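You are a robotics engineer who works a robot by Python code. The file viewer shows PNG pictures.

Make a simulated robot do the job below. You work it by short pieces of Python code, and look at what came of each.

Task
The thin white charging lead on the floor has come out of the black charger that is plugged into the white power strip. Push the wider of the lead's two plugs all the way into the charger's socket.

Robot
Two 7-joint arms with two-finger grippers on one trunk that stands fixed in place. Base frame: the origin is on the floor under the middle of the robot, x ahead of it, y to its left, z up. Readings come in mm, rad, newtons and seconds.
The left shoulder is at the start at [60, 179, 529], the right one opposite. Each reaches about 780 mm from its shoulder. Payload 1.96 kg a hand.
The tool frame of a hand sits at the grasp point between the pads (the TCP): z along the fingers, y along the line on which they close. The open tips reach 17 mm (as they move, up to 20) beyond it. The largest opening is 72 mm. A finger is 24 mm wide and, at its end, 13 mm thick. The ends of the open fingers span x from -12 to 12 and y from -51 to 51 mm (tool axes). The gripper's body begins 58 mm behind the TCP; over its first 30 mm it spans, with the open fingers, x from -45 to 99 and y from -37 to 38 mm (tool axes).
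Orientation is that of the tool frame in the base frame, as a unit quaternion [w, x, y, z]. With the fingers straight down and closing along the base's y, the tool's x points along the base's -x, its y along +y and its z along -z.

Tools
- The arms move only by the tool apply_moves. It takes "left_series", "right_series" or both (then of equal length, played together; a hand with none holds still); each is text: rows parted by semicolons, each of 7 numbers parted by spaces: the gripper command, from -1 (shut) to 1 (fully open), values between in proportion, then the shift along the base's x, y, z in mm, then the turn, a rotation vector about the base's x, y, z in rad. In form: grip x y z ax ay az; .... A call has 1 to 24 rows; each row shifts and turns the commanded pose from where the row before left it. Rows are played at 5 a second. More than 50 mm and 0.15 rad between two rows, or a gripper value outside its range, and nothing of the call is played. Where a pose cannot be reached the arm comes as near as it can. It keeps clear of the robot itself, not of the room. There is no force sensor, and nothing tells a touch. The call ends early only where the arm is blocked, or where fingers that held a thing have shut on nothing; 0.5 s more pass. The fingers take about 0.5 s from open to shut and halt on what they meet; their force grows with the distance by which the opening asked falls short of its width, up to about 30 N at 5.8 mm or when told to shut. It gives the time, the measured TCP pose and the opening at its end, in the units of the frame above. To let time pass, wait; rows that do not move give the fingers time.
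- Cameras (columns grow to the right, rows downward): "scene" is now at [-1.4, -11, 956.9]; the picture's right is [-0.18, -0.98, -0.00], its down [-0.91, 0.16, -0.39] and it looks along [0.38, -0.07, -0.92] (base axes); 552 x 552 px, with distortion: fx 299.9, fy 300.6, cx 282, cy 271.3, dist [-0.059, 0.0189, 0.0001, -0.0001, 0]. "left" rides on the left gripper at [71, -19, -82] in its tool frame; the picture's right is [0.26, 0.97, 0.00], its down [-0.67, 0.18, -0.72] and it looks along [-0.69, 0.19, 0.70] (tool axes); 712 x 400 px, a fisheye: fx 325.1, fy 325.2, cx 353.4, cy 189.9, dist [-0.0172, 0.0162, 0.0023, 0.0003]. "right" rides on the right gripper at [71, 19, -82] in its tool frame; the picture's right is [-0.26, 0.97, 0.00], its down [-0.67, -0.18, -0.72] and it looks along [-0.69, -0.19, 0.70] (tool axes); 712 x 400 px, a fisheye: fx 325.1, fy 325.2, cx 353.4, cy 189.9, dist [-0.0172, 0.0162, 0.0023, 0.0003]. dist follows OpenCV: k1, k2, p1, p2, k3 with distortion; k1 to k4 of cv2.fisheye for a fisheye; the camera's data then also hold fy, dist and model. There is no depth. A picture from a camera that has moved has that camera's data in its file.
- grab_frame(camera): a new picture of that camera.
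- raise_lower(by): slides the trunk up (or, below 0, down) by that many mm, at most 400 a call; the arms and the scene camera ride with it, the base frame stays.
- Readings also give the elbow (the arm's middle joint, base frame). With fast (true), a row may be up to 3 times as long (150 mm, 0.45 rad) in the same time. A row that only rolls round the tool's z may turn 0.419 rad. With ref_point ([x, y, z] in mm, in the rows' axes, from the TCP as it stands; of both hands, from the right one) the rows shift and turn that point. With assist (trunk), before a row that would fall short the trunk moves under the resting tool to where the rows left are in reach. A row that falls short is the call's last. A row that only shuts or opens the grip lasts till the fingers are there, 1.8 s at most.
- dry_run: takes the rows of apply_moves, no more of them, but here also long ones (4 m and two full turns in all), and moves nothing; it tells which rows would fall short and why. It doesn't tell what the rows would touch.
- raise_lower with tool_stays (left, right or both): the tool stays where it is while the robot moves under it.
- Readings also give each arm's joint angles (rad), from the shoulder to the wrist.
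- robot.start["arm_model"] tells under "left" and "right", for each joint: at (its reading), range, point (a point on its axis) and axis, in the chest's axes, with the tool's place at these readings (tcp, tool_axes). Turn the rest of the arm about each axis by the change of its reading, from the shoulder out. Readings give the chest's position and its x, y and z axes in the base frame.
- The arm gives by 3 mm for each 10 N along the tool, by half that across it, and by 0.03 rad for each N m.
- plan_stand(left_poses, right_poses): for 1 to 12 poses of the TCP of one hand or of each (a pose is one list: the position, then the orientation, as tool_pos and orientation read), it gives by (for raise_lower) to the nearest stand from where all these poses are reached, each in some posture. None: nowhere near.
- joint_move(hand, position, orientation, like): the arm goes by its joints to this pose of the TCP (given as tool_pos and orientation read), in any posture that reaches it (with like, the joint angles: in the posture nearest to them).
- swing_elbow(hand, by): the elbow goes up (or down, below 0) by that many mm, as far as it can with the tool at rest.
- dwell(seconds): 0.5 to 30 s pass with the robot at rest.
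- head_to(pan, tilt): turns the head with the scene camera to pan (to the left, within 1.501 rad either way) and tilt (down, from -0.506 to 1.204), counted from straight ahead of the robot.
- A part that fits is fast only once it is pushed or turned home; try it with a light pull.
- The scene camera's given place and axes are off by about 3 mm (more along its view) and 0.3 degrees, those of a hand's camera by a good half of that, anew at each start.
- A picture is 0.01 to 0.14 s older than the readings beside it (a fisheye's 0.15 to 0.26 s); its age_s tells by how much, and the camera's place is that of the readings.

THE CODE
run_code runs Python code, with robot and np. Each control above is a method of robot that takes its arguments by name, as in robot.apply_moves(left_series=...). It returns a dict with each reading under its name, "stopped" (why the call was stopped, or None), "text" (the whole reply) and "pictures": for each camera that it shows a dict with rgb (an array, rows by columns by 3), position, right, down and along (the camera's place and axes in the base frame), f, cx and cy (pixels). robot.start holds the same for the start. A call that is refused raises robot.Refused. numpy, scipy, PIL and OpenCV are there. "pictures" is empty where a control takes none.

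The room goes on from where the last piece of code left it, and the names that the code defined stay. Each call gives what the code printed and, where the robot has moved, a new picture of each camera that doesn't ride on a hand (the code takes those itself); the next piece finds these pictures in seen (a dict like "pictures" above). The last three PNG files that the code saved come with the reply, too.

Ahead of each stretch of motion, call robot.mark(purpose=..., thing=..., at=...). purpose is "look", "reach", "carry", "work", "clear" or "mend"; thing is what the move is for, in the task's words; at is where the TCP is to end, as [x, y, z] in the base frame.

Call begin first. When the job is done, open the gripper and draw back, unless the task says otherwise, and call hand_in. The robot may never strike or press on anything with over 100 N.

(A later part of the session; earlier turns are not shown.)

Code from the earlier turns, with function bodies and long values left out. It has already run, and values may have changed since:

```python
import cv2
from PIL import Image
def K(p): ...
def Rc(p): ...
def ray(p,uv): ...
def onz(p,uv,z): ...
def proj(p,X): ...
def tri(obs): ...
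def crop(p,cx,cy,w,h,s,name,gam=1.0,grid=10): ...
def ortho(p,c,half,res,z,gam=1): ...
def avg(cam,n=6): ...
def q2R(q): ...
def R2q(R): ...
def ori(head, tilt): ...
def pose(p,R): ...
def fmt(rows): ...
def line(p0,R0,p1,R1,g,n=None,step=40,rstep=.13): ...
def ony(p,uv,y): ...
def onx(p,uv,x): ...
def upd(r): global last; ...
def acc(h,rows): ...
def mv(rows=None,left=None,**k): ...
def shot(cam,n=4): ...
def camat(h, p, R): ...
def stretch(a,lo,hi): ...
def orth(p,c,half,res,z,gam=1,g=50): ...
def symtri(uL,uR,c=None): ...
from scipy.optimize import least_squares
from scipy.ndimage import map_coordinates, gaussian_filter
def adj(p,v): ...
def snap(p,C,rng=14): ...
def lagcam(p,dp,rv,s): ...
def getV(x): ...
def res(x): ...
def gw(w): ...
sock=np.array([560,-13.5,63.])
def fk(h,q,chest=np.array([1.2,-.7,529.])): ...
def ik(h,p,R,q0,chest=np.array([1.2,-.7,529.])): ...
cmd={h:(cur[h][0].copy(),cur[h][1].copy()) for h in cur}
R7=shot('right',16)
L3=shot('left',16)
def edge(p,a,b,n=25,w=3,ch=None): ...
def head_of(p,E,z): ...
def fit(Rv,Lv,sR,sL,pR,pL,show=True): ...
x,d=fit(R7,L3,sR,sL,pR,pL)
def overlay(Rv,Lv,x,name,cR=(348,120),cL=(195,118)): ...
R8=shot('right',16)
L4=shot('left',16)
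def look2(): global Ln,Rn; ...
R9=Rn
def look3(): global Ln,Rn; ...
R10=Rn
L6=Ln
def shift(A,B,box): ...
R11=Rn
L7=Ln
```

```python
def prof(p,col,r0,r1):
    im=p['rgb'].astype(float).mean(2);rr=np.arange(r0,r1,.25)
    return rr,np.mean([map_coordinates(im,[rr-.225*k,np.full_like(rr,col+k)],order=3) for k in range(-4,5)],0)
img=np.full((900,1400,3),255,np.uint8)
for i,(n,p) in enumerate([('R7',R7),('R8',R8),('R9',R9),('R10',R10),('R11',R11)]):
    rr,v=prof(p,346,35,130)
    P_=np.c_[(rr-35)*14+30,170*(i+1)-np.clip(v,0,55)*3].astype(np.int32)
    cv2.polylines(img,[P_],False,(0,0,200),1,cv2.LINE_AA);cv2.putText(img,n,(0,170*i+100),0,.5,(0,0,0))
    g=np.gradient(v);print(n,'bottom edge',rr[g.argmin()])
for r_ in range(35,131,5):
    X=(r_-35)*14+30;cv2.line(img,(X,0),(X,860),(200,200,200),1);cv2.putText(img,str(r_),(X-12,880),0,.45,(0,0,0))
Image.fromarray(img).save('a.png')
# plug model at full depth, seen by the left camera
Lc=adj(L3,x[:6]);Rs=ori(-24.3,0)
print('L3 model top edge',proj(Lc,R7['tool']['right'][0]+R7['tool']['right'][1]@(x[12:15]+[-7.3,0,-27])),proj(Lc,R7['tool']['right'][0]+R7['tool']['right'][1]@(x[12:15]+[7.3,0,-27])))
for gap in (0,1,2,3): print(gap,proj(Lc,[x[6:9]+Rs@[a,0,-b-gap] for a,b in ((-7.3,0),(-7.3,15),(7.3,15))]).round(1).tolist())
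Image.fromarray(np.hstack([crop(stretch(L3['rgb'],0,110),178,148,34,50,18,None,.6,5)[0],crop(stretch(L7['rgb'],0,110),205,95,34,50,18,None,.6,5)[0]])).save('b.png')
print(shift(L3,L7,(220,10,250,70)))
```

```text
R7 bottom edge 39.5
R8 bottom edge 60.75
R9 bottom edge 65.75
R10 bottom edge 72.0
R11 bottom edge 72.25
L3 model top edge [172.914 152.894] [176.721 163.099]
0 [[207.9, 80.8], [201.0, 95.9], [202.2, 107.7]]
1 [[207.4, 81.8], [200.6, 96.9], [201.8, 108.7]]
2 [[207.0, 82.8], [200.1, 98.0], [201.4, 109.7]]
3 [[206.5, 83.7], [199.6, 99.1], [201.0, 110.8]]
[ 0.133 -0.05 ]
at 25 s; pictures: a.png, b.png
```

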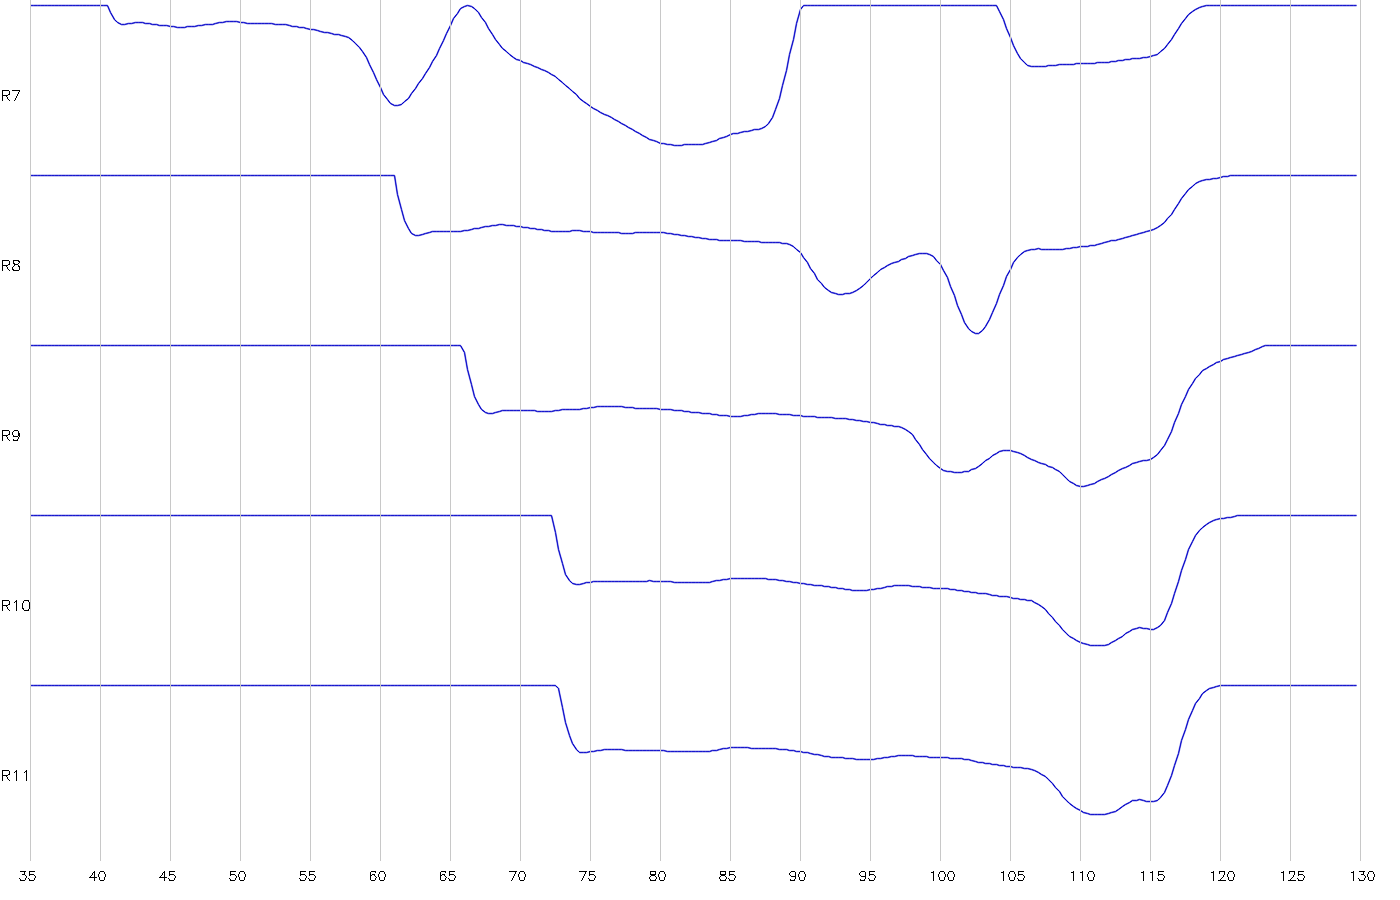

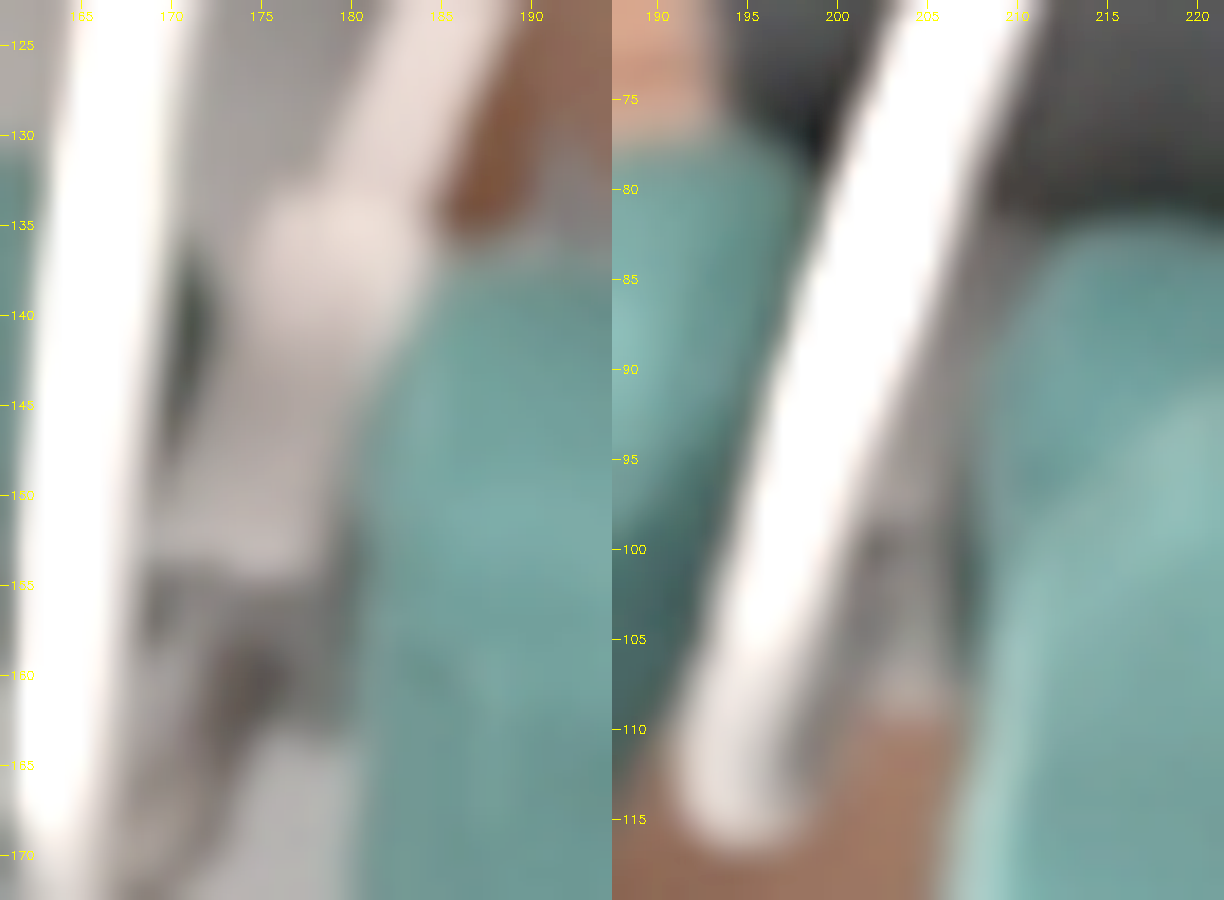

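```python
robot.mark(purpose='work',thing="the wider plug, light pull to check it holds",at=[559,-13,85])
mv([[-1,0,0,3,0,0,0],[-1,0,0,2.5,0,0,0],[-1,0,0,1.3,0,0,0]]); upd(robot.dwell(seconds=.5))
look3();R12=Rn;L8=Ln
print('R',shift(R11,R12,(312,60,385,100)),'R top',shift(R11,R12,(325,100,365,114)),'R plug',shift(R11,R12,(336,114,358,160)),'L body',shift(L7,L8,(125,135,185,200)),'L finger',shift(L7,L8,(160,85,190,120)),'L charger',shift(L7,L8,(220,10,250,70)))
```

```text
t 25.8 stopped None R [557.8, -12.8, 83.2] [0.0, 0.978, -0.21, 0.003] 7.7 [-0.663, 1.573, -0.752, 0.892, -2.161, -0.958, 0.382] [287.5, -31.8, 436.0] chest [0.9, 0.9, 460.6]
t 26.3 stopped None R [557.8, -12.6, 83.5] [0.0, 0.978, -0.21, 0.003] 7.7 [-0.663, 1.573, -0.752, 0.89, -2.162, -0.958, 0.382] [287.5, -31.8, 436.0] chest [0.9, 0.9, 460.8]
R [-0.527 -0.235] R top [-0.893 -0.156] R plug [-0.058  0.021] L body [-0.347  0.552] L finger [-0.204  0.165] L charger [0.253 0.266]
at 26 s; pictures: scene, a.png, w.png
```

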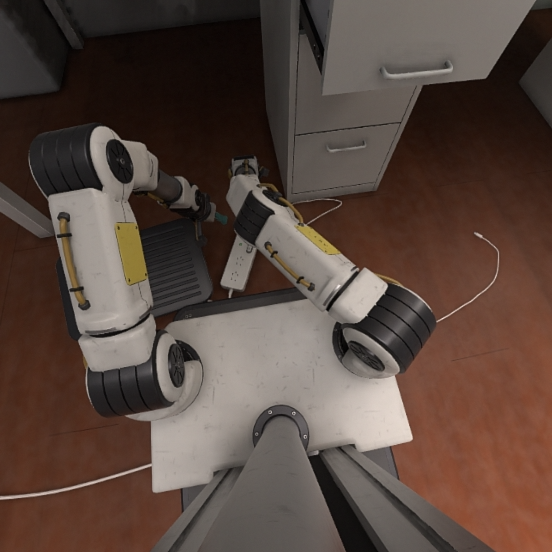

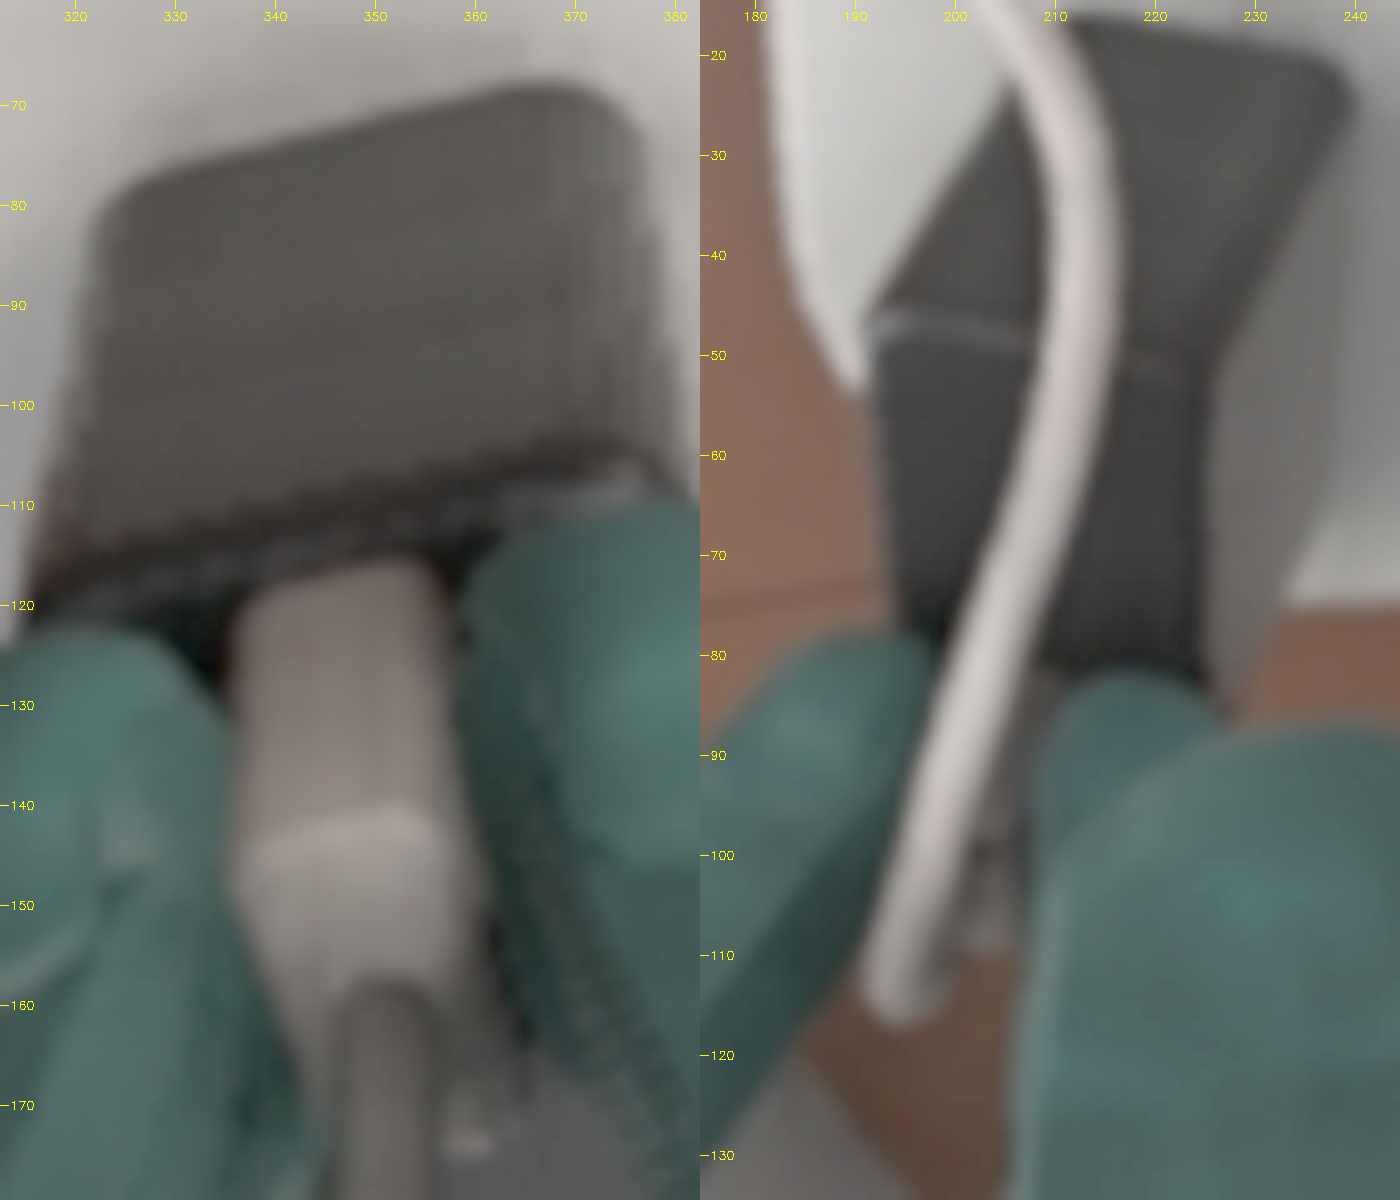

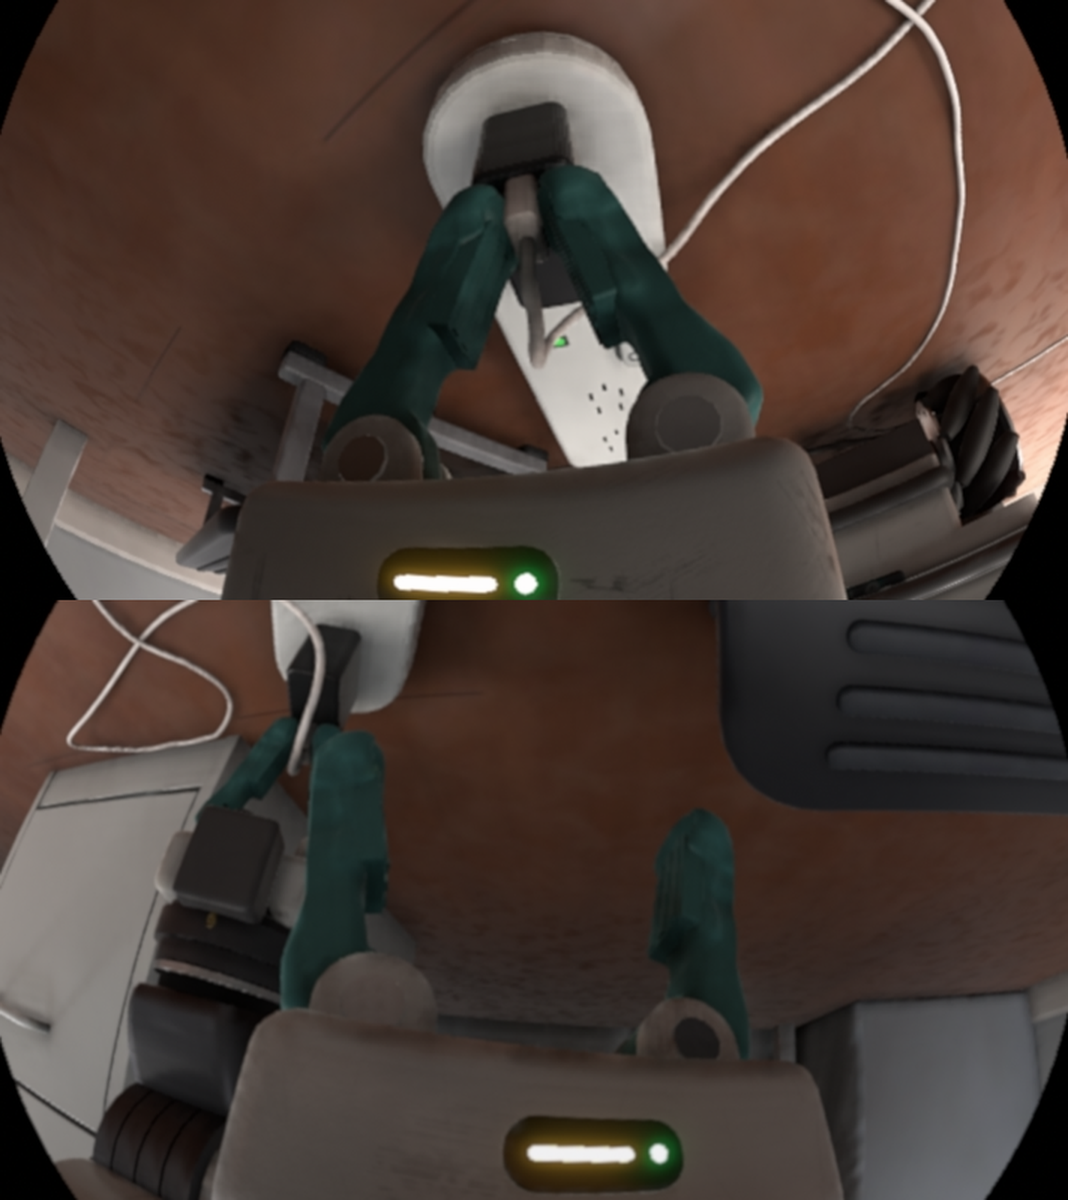

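```python
mv([[-1,0,0,1.5,0,0,0]]); upd(robot.dwell(seconds=.5))
look3();R13=Rn;L9=Ln
print('R',shift(R11,R13,(312,60,385,100)),'R top',shift(R11,R13,(325,100,365,114)),'R plug',shift(R11,R13,(336,114,358,160)),'L body',shift(L7,L9,(125,135,185,200)),'L finger',shift(L7,L9,(160,85,190,120)),'L charger',shift(L7,L9,(220,10,250,70)),'L ref',shift(L7,L9,(470,20,600,140)))
```

```text
t 26.8 stopped None R [558.6, -12.0, 86.0] [0.0, 0.978, -0.21, 0.005] 7.7 [-0.667, 1.567, -0.754, 0.897, -2.161, -0.956, 0.382] [287.5, -32.4, 436.0] chest [0.8, 0.9, 460.8]
t 27.3 stopped None R [558.6, -12.0, 86.0] [0.0, 0.978, -0.21, 0.005] 7.7 [-0.667, 1.567, -0.754, 0.895, -2.162, -0.958, 0.382] [287.5, -32.4, 436.0] chest [0.9, 0.8, 460.8]
R [-0.585 -0.413] R top [-0.88  -0.235] R plug [-0.089 -0.115] L body [-0.934  2.789] L finger [-0.181  0.674] L charger [0.042 1.725] L ref [0.133 0.12 ]
at 27 s; pictures: scene, a.png, w.png
```

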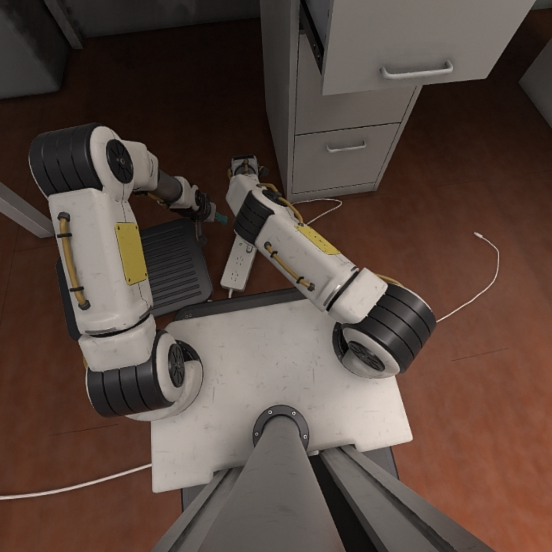

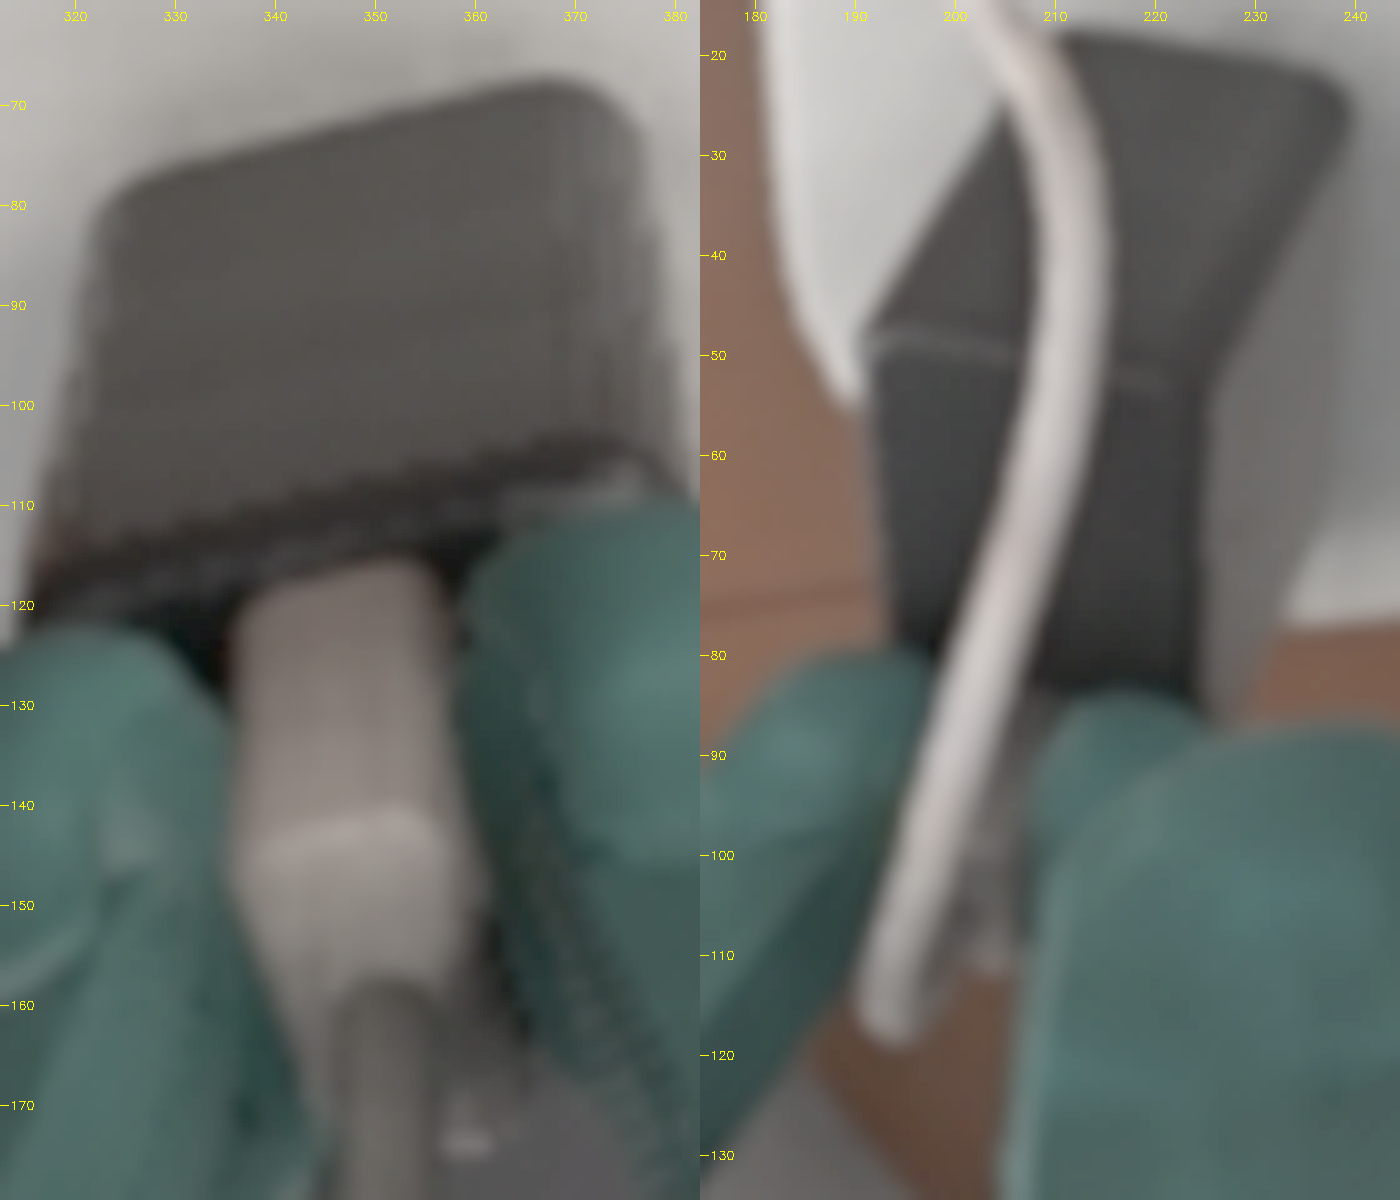

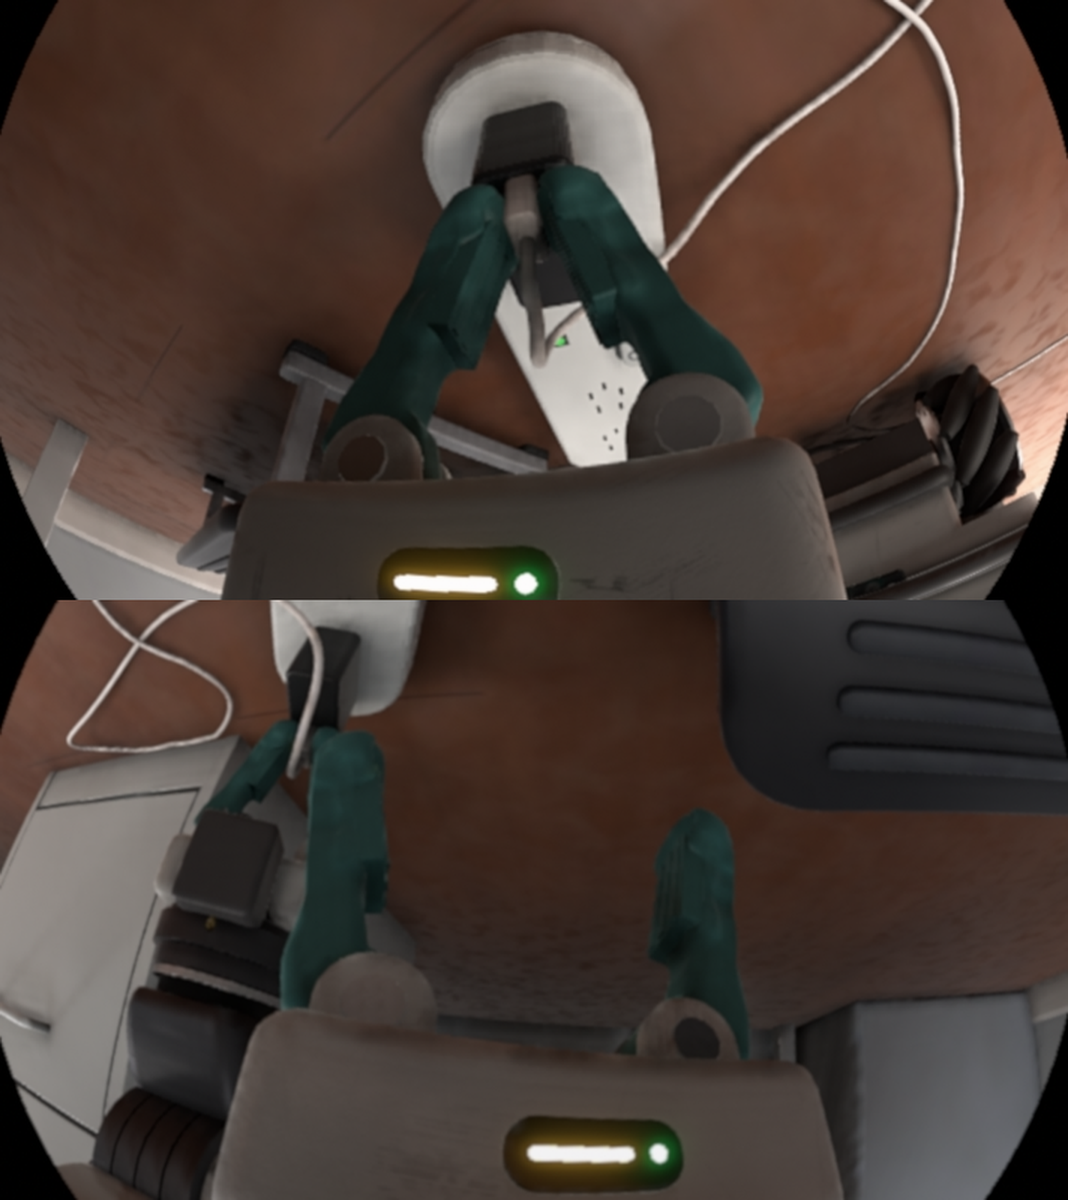

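```python
robot.mark(purpose='work',thing="the wider plug, into the charger's socket",at=[558.7,-12.6,83])
mv([[-1,0,0,-1.7,0,0,0],[-1,0,0,-1.4,0,0,0]])
robot.mark(purpose='clear',thing="the wider plug of the charging lead",at=[535,-35,205])
mv([[gw(36),0,0,0,0,0,0],[gw(44),0,0,18,0,0,0],[gw(58),0,0,36,0,0,0],[1,-10,-10,40,0,0,0],[1,-14,-12,30,0,0,0]]); upd(robot.dwell(seconds=.5))
Rn=shot('right',10);Ln=shot('left',10)
u=proj(Rn,sock)
Image.fromarray(np.hstack([crop(Rn,u[0],u[1]+10,70,120,10,None,.55)[0],crop(Ln,210,75,70,120,10,None,.55)[0]])).save('a.png')
Image.fromarray(np.vstack([Rn['rgb'],Ln['rgb']])).resize((1068,1200),Image.LANCZOS).save('w.png')
Image.fromarray(np.hstack([crop(stretch(L7['rgb'],0,140),205,95,34,50,18,None,.6,5)[0],crop(stretch(Ln['rgb'],0,170),205,95,34,50,18,None,.6,5)[0]])).save('b.png')
print(shift(L3,Ln,(220,10,250,70)))
```

```text
t 27.9 stopped None R [558.6, -12.8, 83.1] [0.0, 0.978, -0.209, 0.002] 7.7 [-0.66, 1.578, -0.754, 0.878, -2.162, -0.963, 0.387] [288.8, -34.1, 433.4] chest [0.7, 0.8, 461.0]
t 29.8 stopped None R [536.8, -34.2, 208.1] [0.0, 0.978, -0.209, 0.002] 72.0 [-0.801, 1.168, -0.812, 1.347, -2.231, -1.005, 0.232] [257.8, -11.3, 545.4] chest [0.7, 0.8, 460.5]
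t 30.3 stopped None R [537.0, -34.5, 207.8] [0.001, 0.978, -0.209, 0.001] 72.0 [-0.799, 1.171, -0.813, 1.342, -2.232, -1.011, 0.236] [257.6, -10.6, 542.7] chest [0.7, 0.8, 460.6]
[0.802 0.489]
at 30 s; pictures: scene, a.png, w.png, b.png
```

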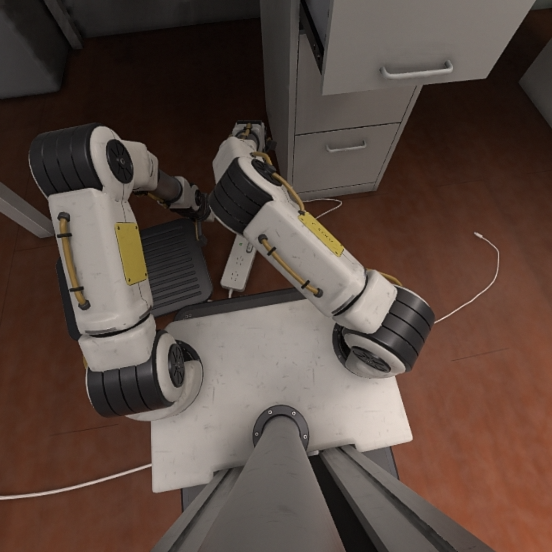

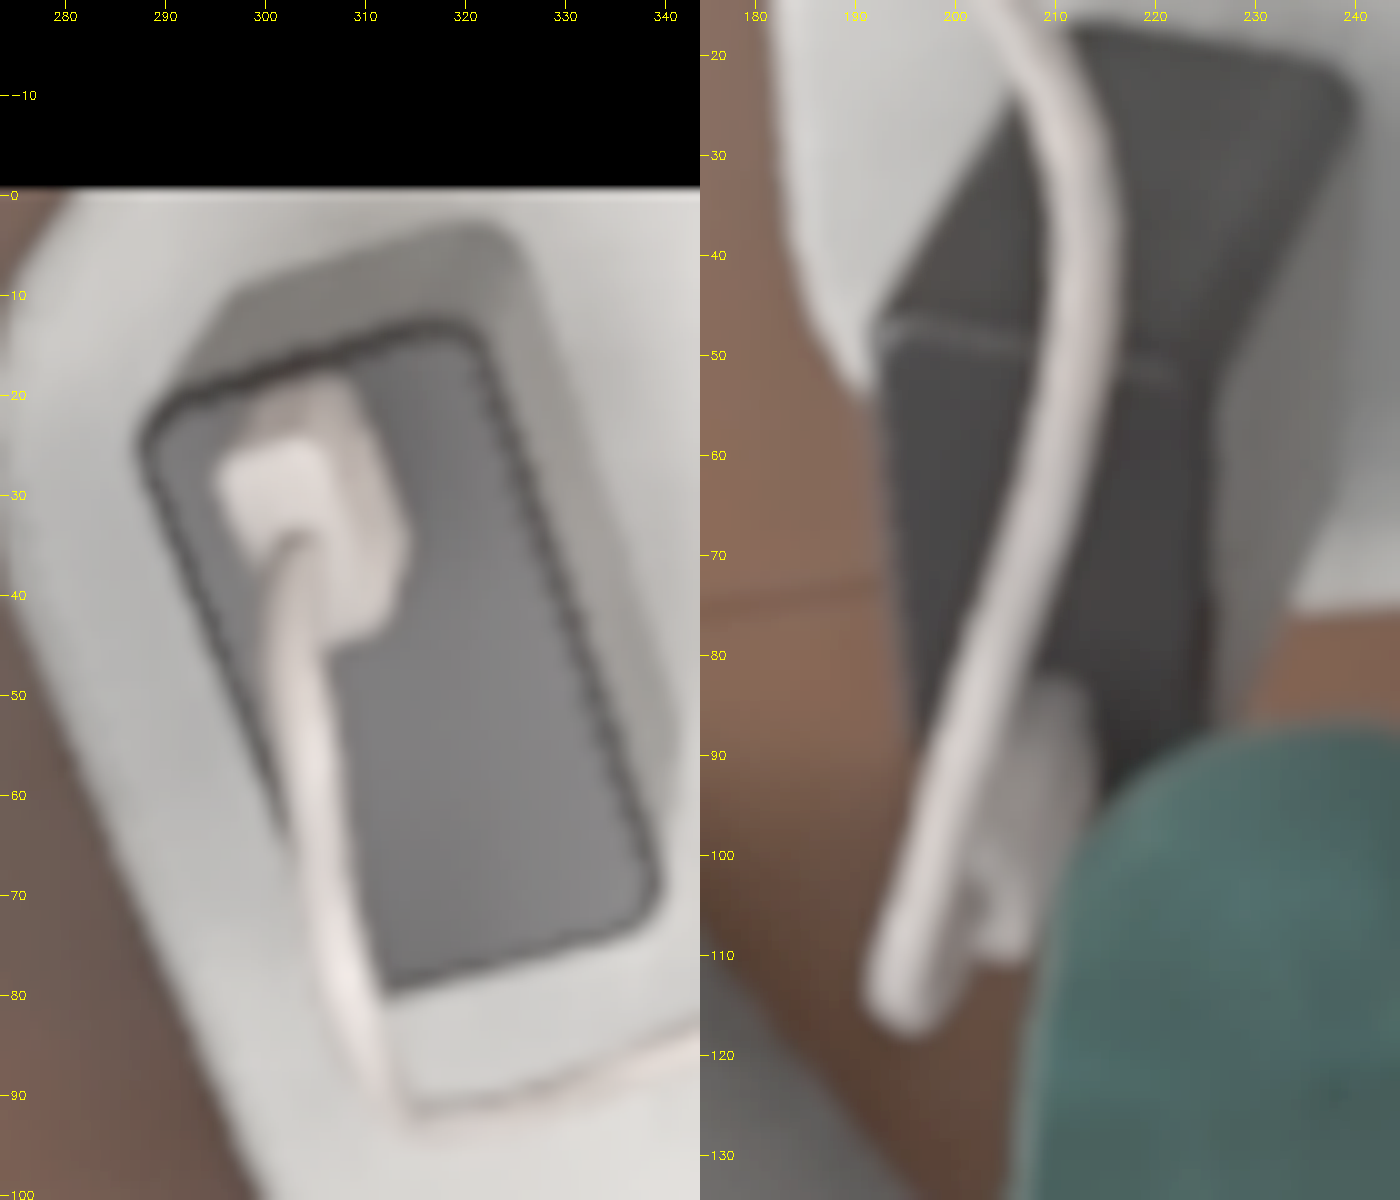

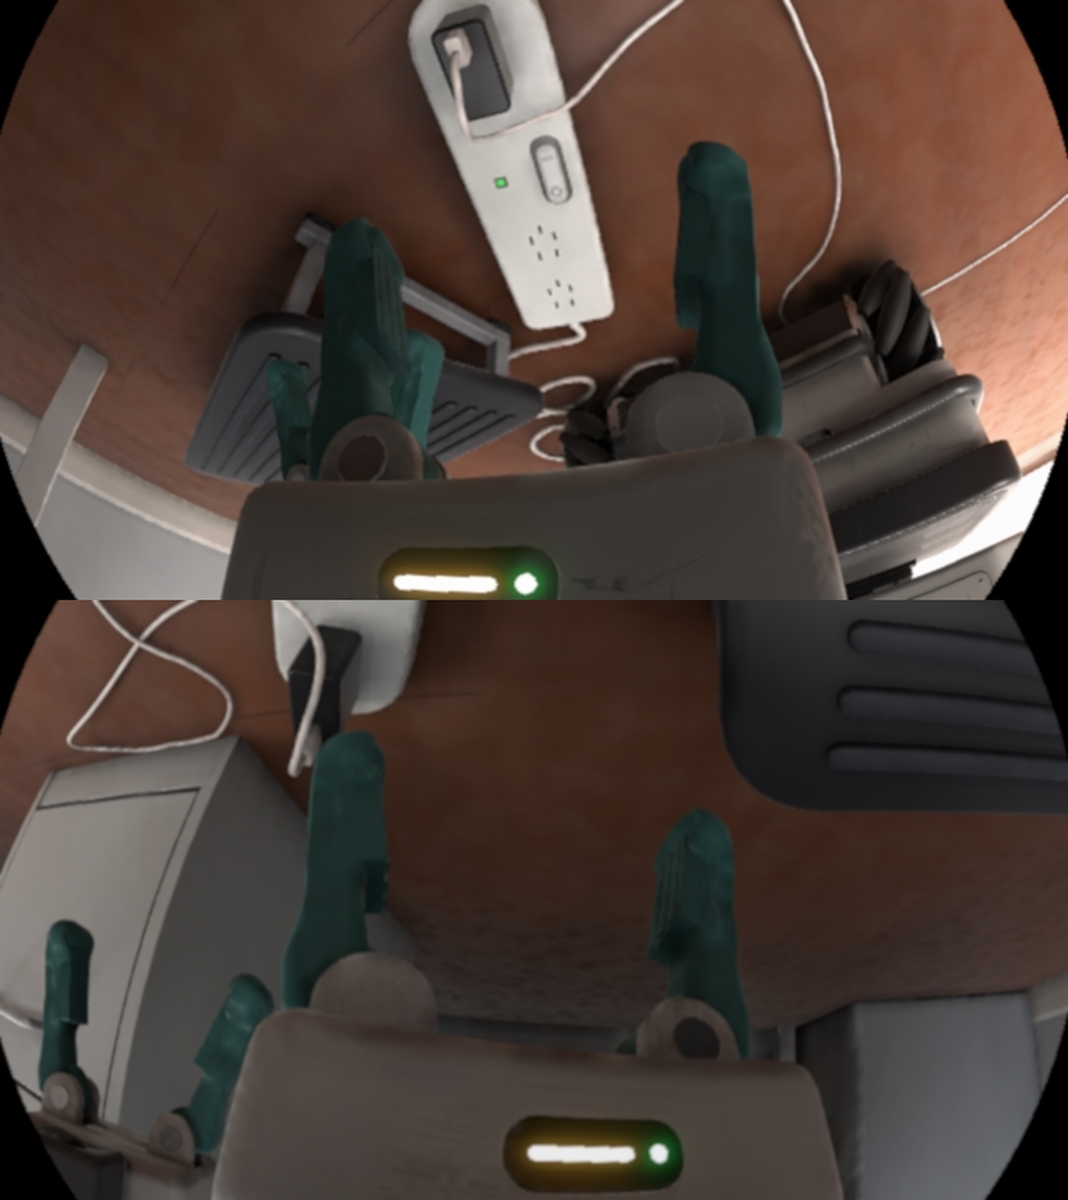

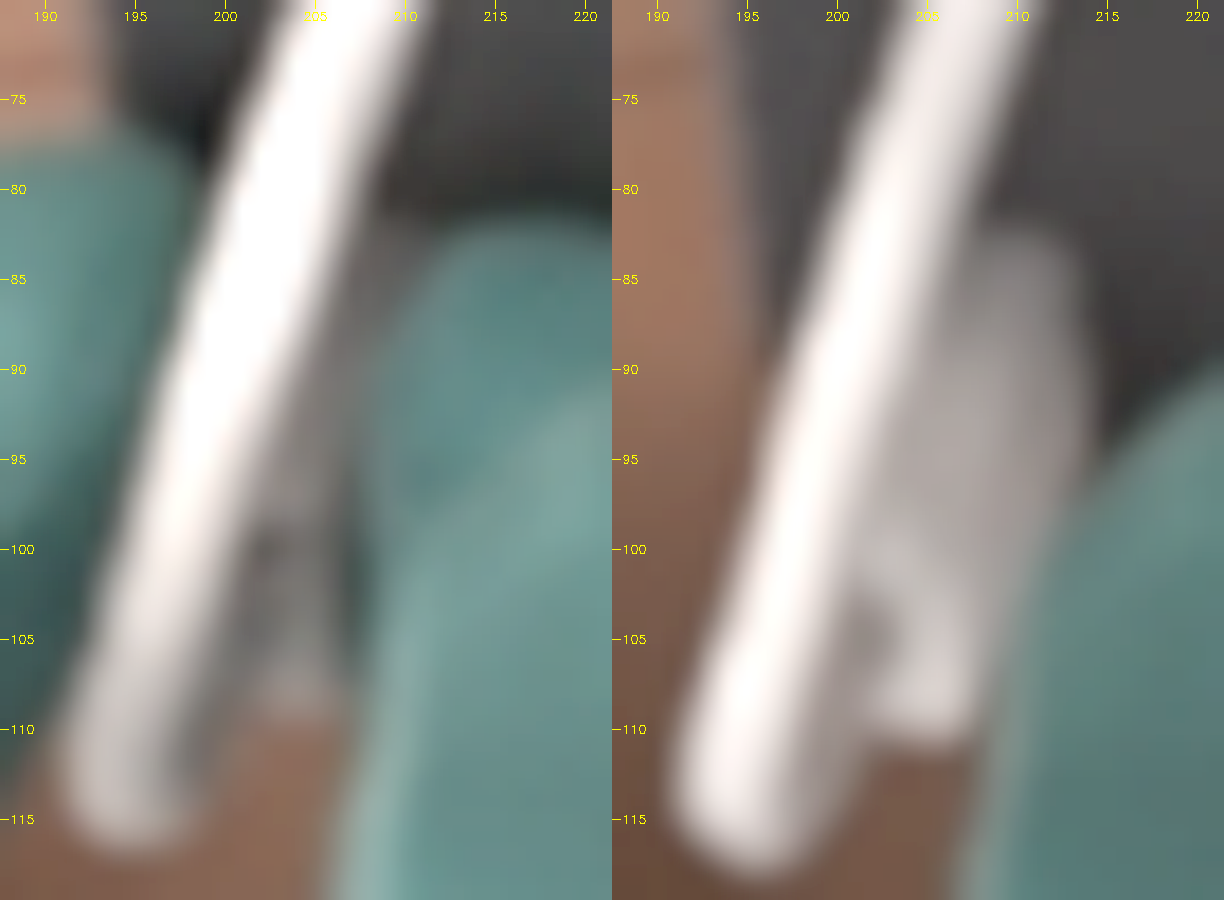

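```python
for n,p in (('pressed',L7),('eased',L8),('final',Ln)):
    print(n,'top edge charger',shift(L7,p,(188,40,206,56)),'strip',edge(p,(236,75),(244,74.6),ch=[0,0,1])[:,1].mean().round(2),
     'plug bottom',edge(p,(209.5,81.7),(210.5,81.8),w=2.5)[:,1].mean().round(2),
     'plug top',edge(p,(203.5,109.7),(205.5,109.7),ch=[-.5,0,1])[:,1].mean().round(2),edge(p,(203.5,109.7),(205.5,109.7),ch=[0,0,1])[:,1].mean().round(2),
     'cable apex',edge(p,(194,117.3),(196,117.3))[:,1].mean().round(2),'ref',shift(L7,p,(470,20,600,140)))
X,e=tri([(Rn,(303.3,34.2)),(Ln,(201.9,103.8))]);print(X,e)
Image.fromarray(np.hstack([ortho(Rn,(545,-8),35,.1,61.3,.5),ortho(R7,(545,-8),35,.1,61.3,.5)])).save('c.png')
```

```text
pressed top edge charger [0. 0.] strip 74.25 plug bottom 81.94 plug top 109.42 109.5 cable apex 116.4 ref [-0. -0.]
eased top edge charger [0.188 0.171] strip 74.71 plug bottom 81.82 plug top 109.59 109.63 cable apex 116.67 ref [-0.158 -0.219]
final top edge charger [0.865 0.678] strip 75.32 plug bottom 82.55 plug top 110.38 110.37 cable apex 117.2 ref [0.163 0.084]
[561.953 -13.647  75.736] [array([2. , 0.1]), array([1.4, 0.9])]
at 30 s; pictures: c.png
```

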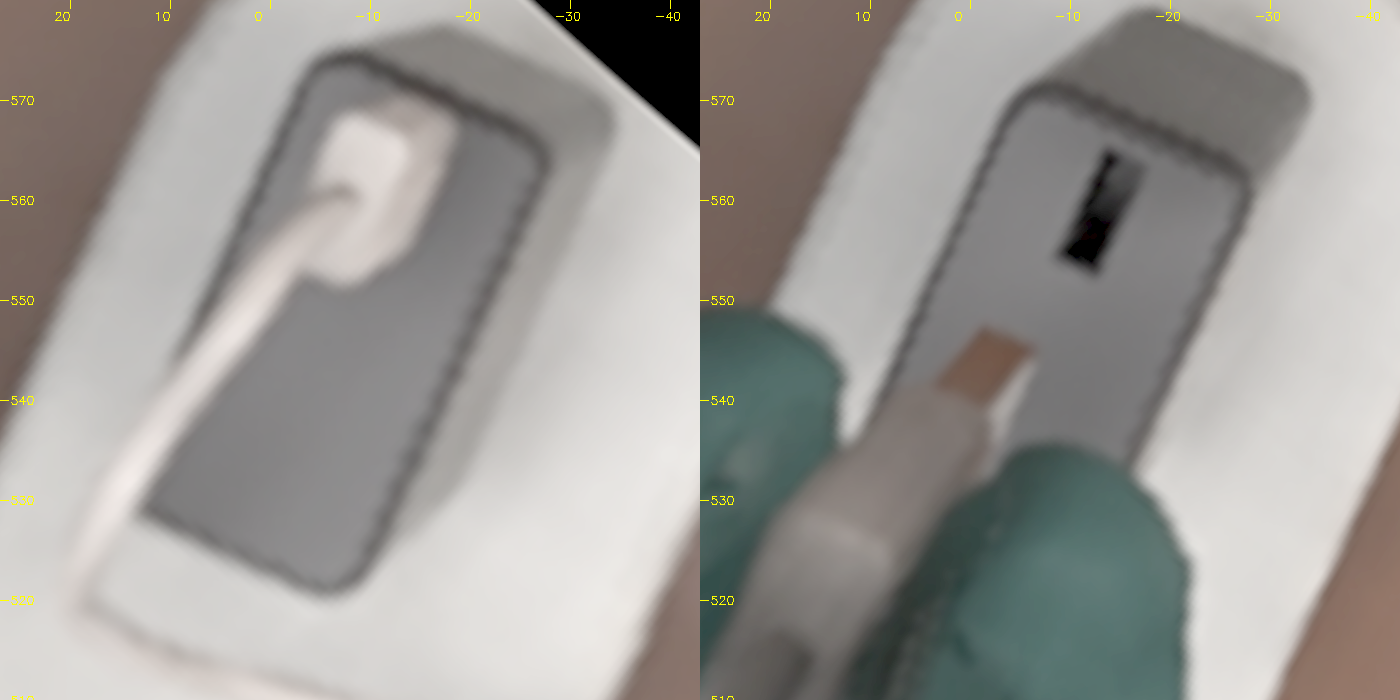

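Request:
hand_in()

```text
Handed in.
```

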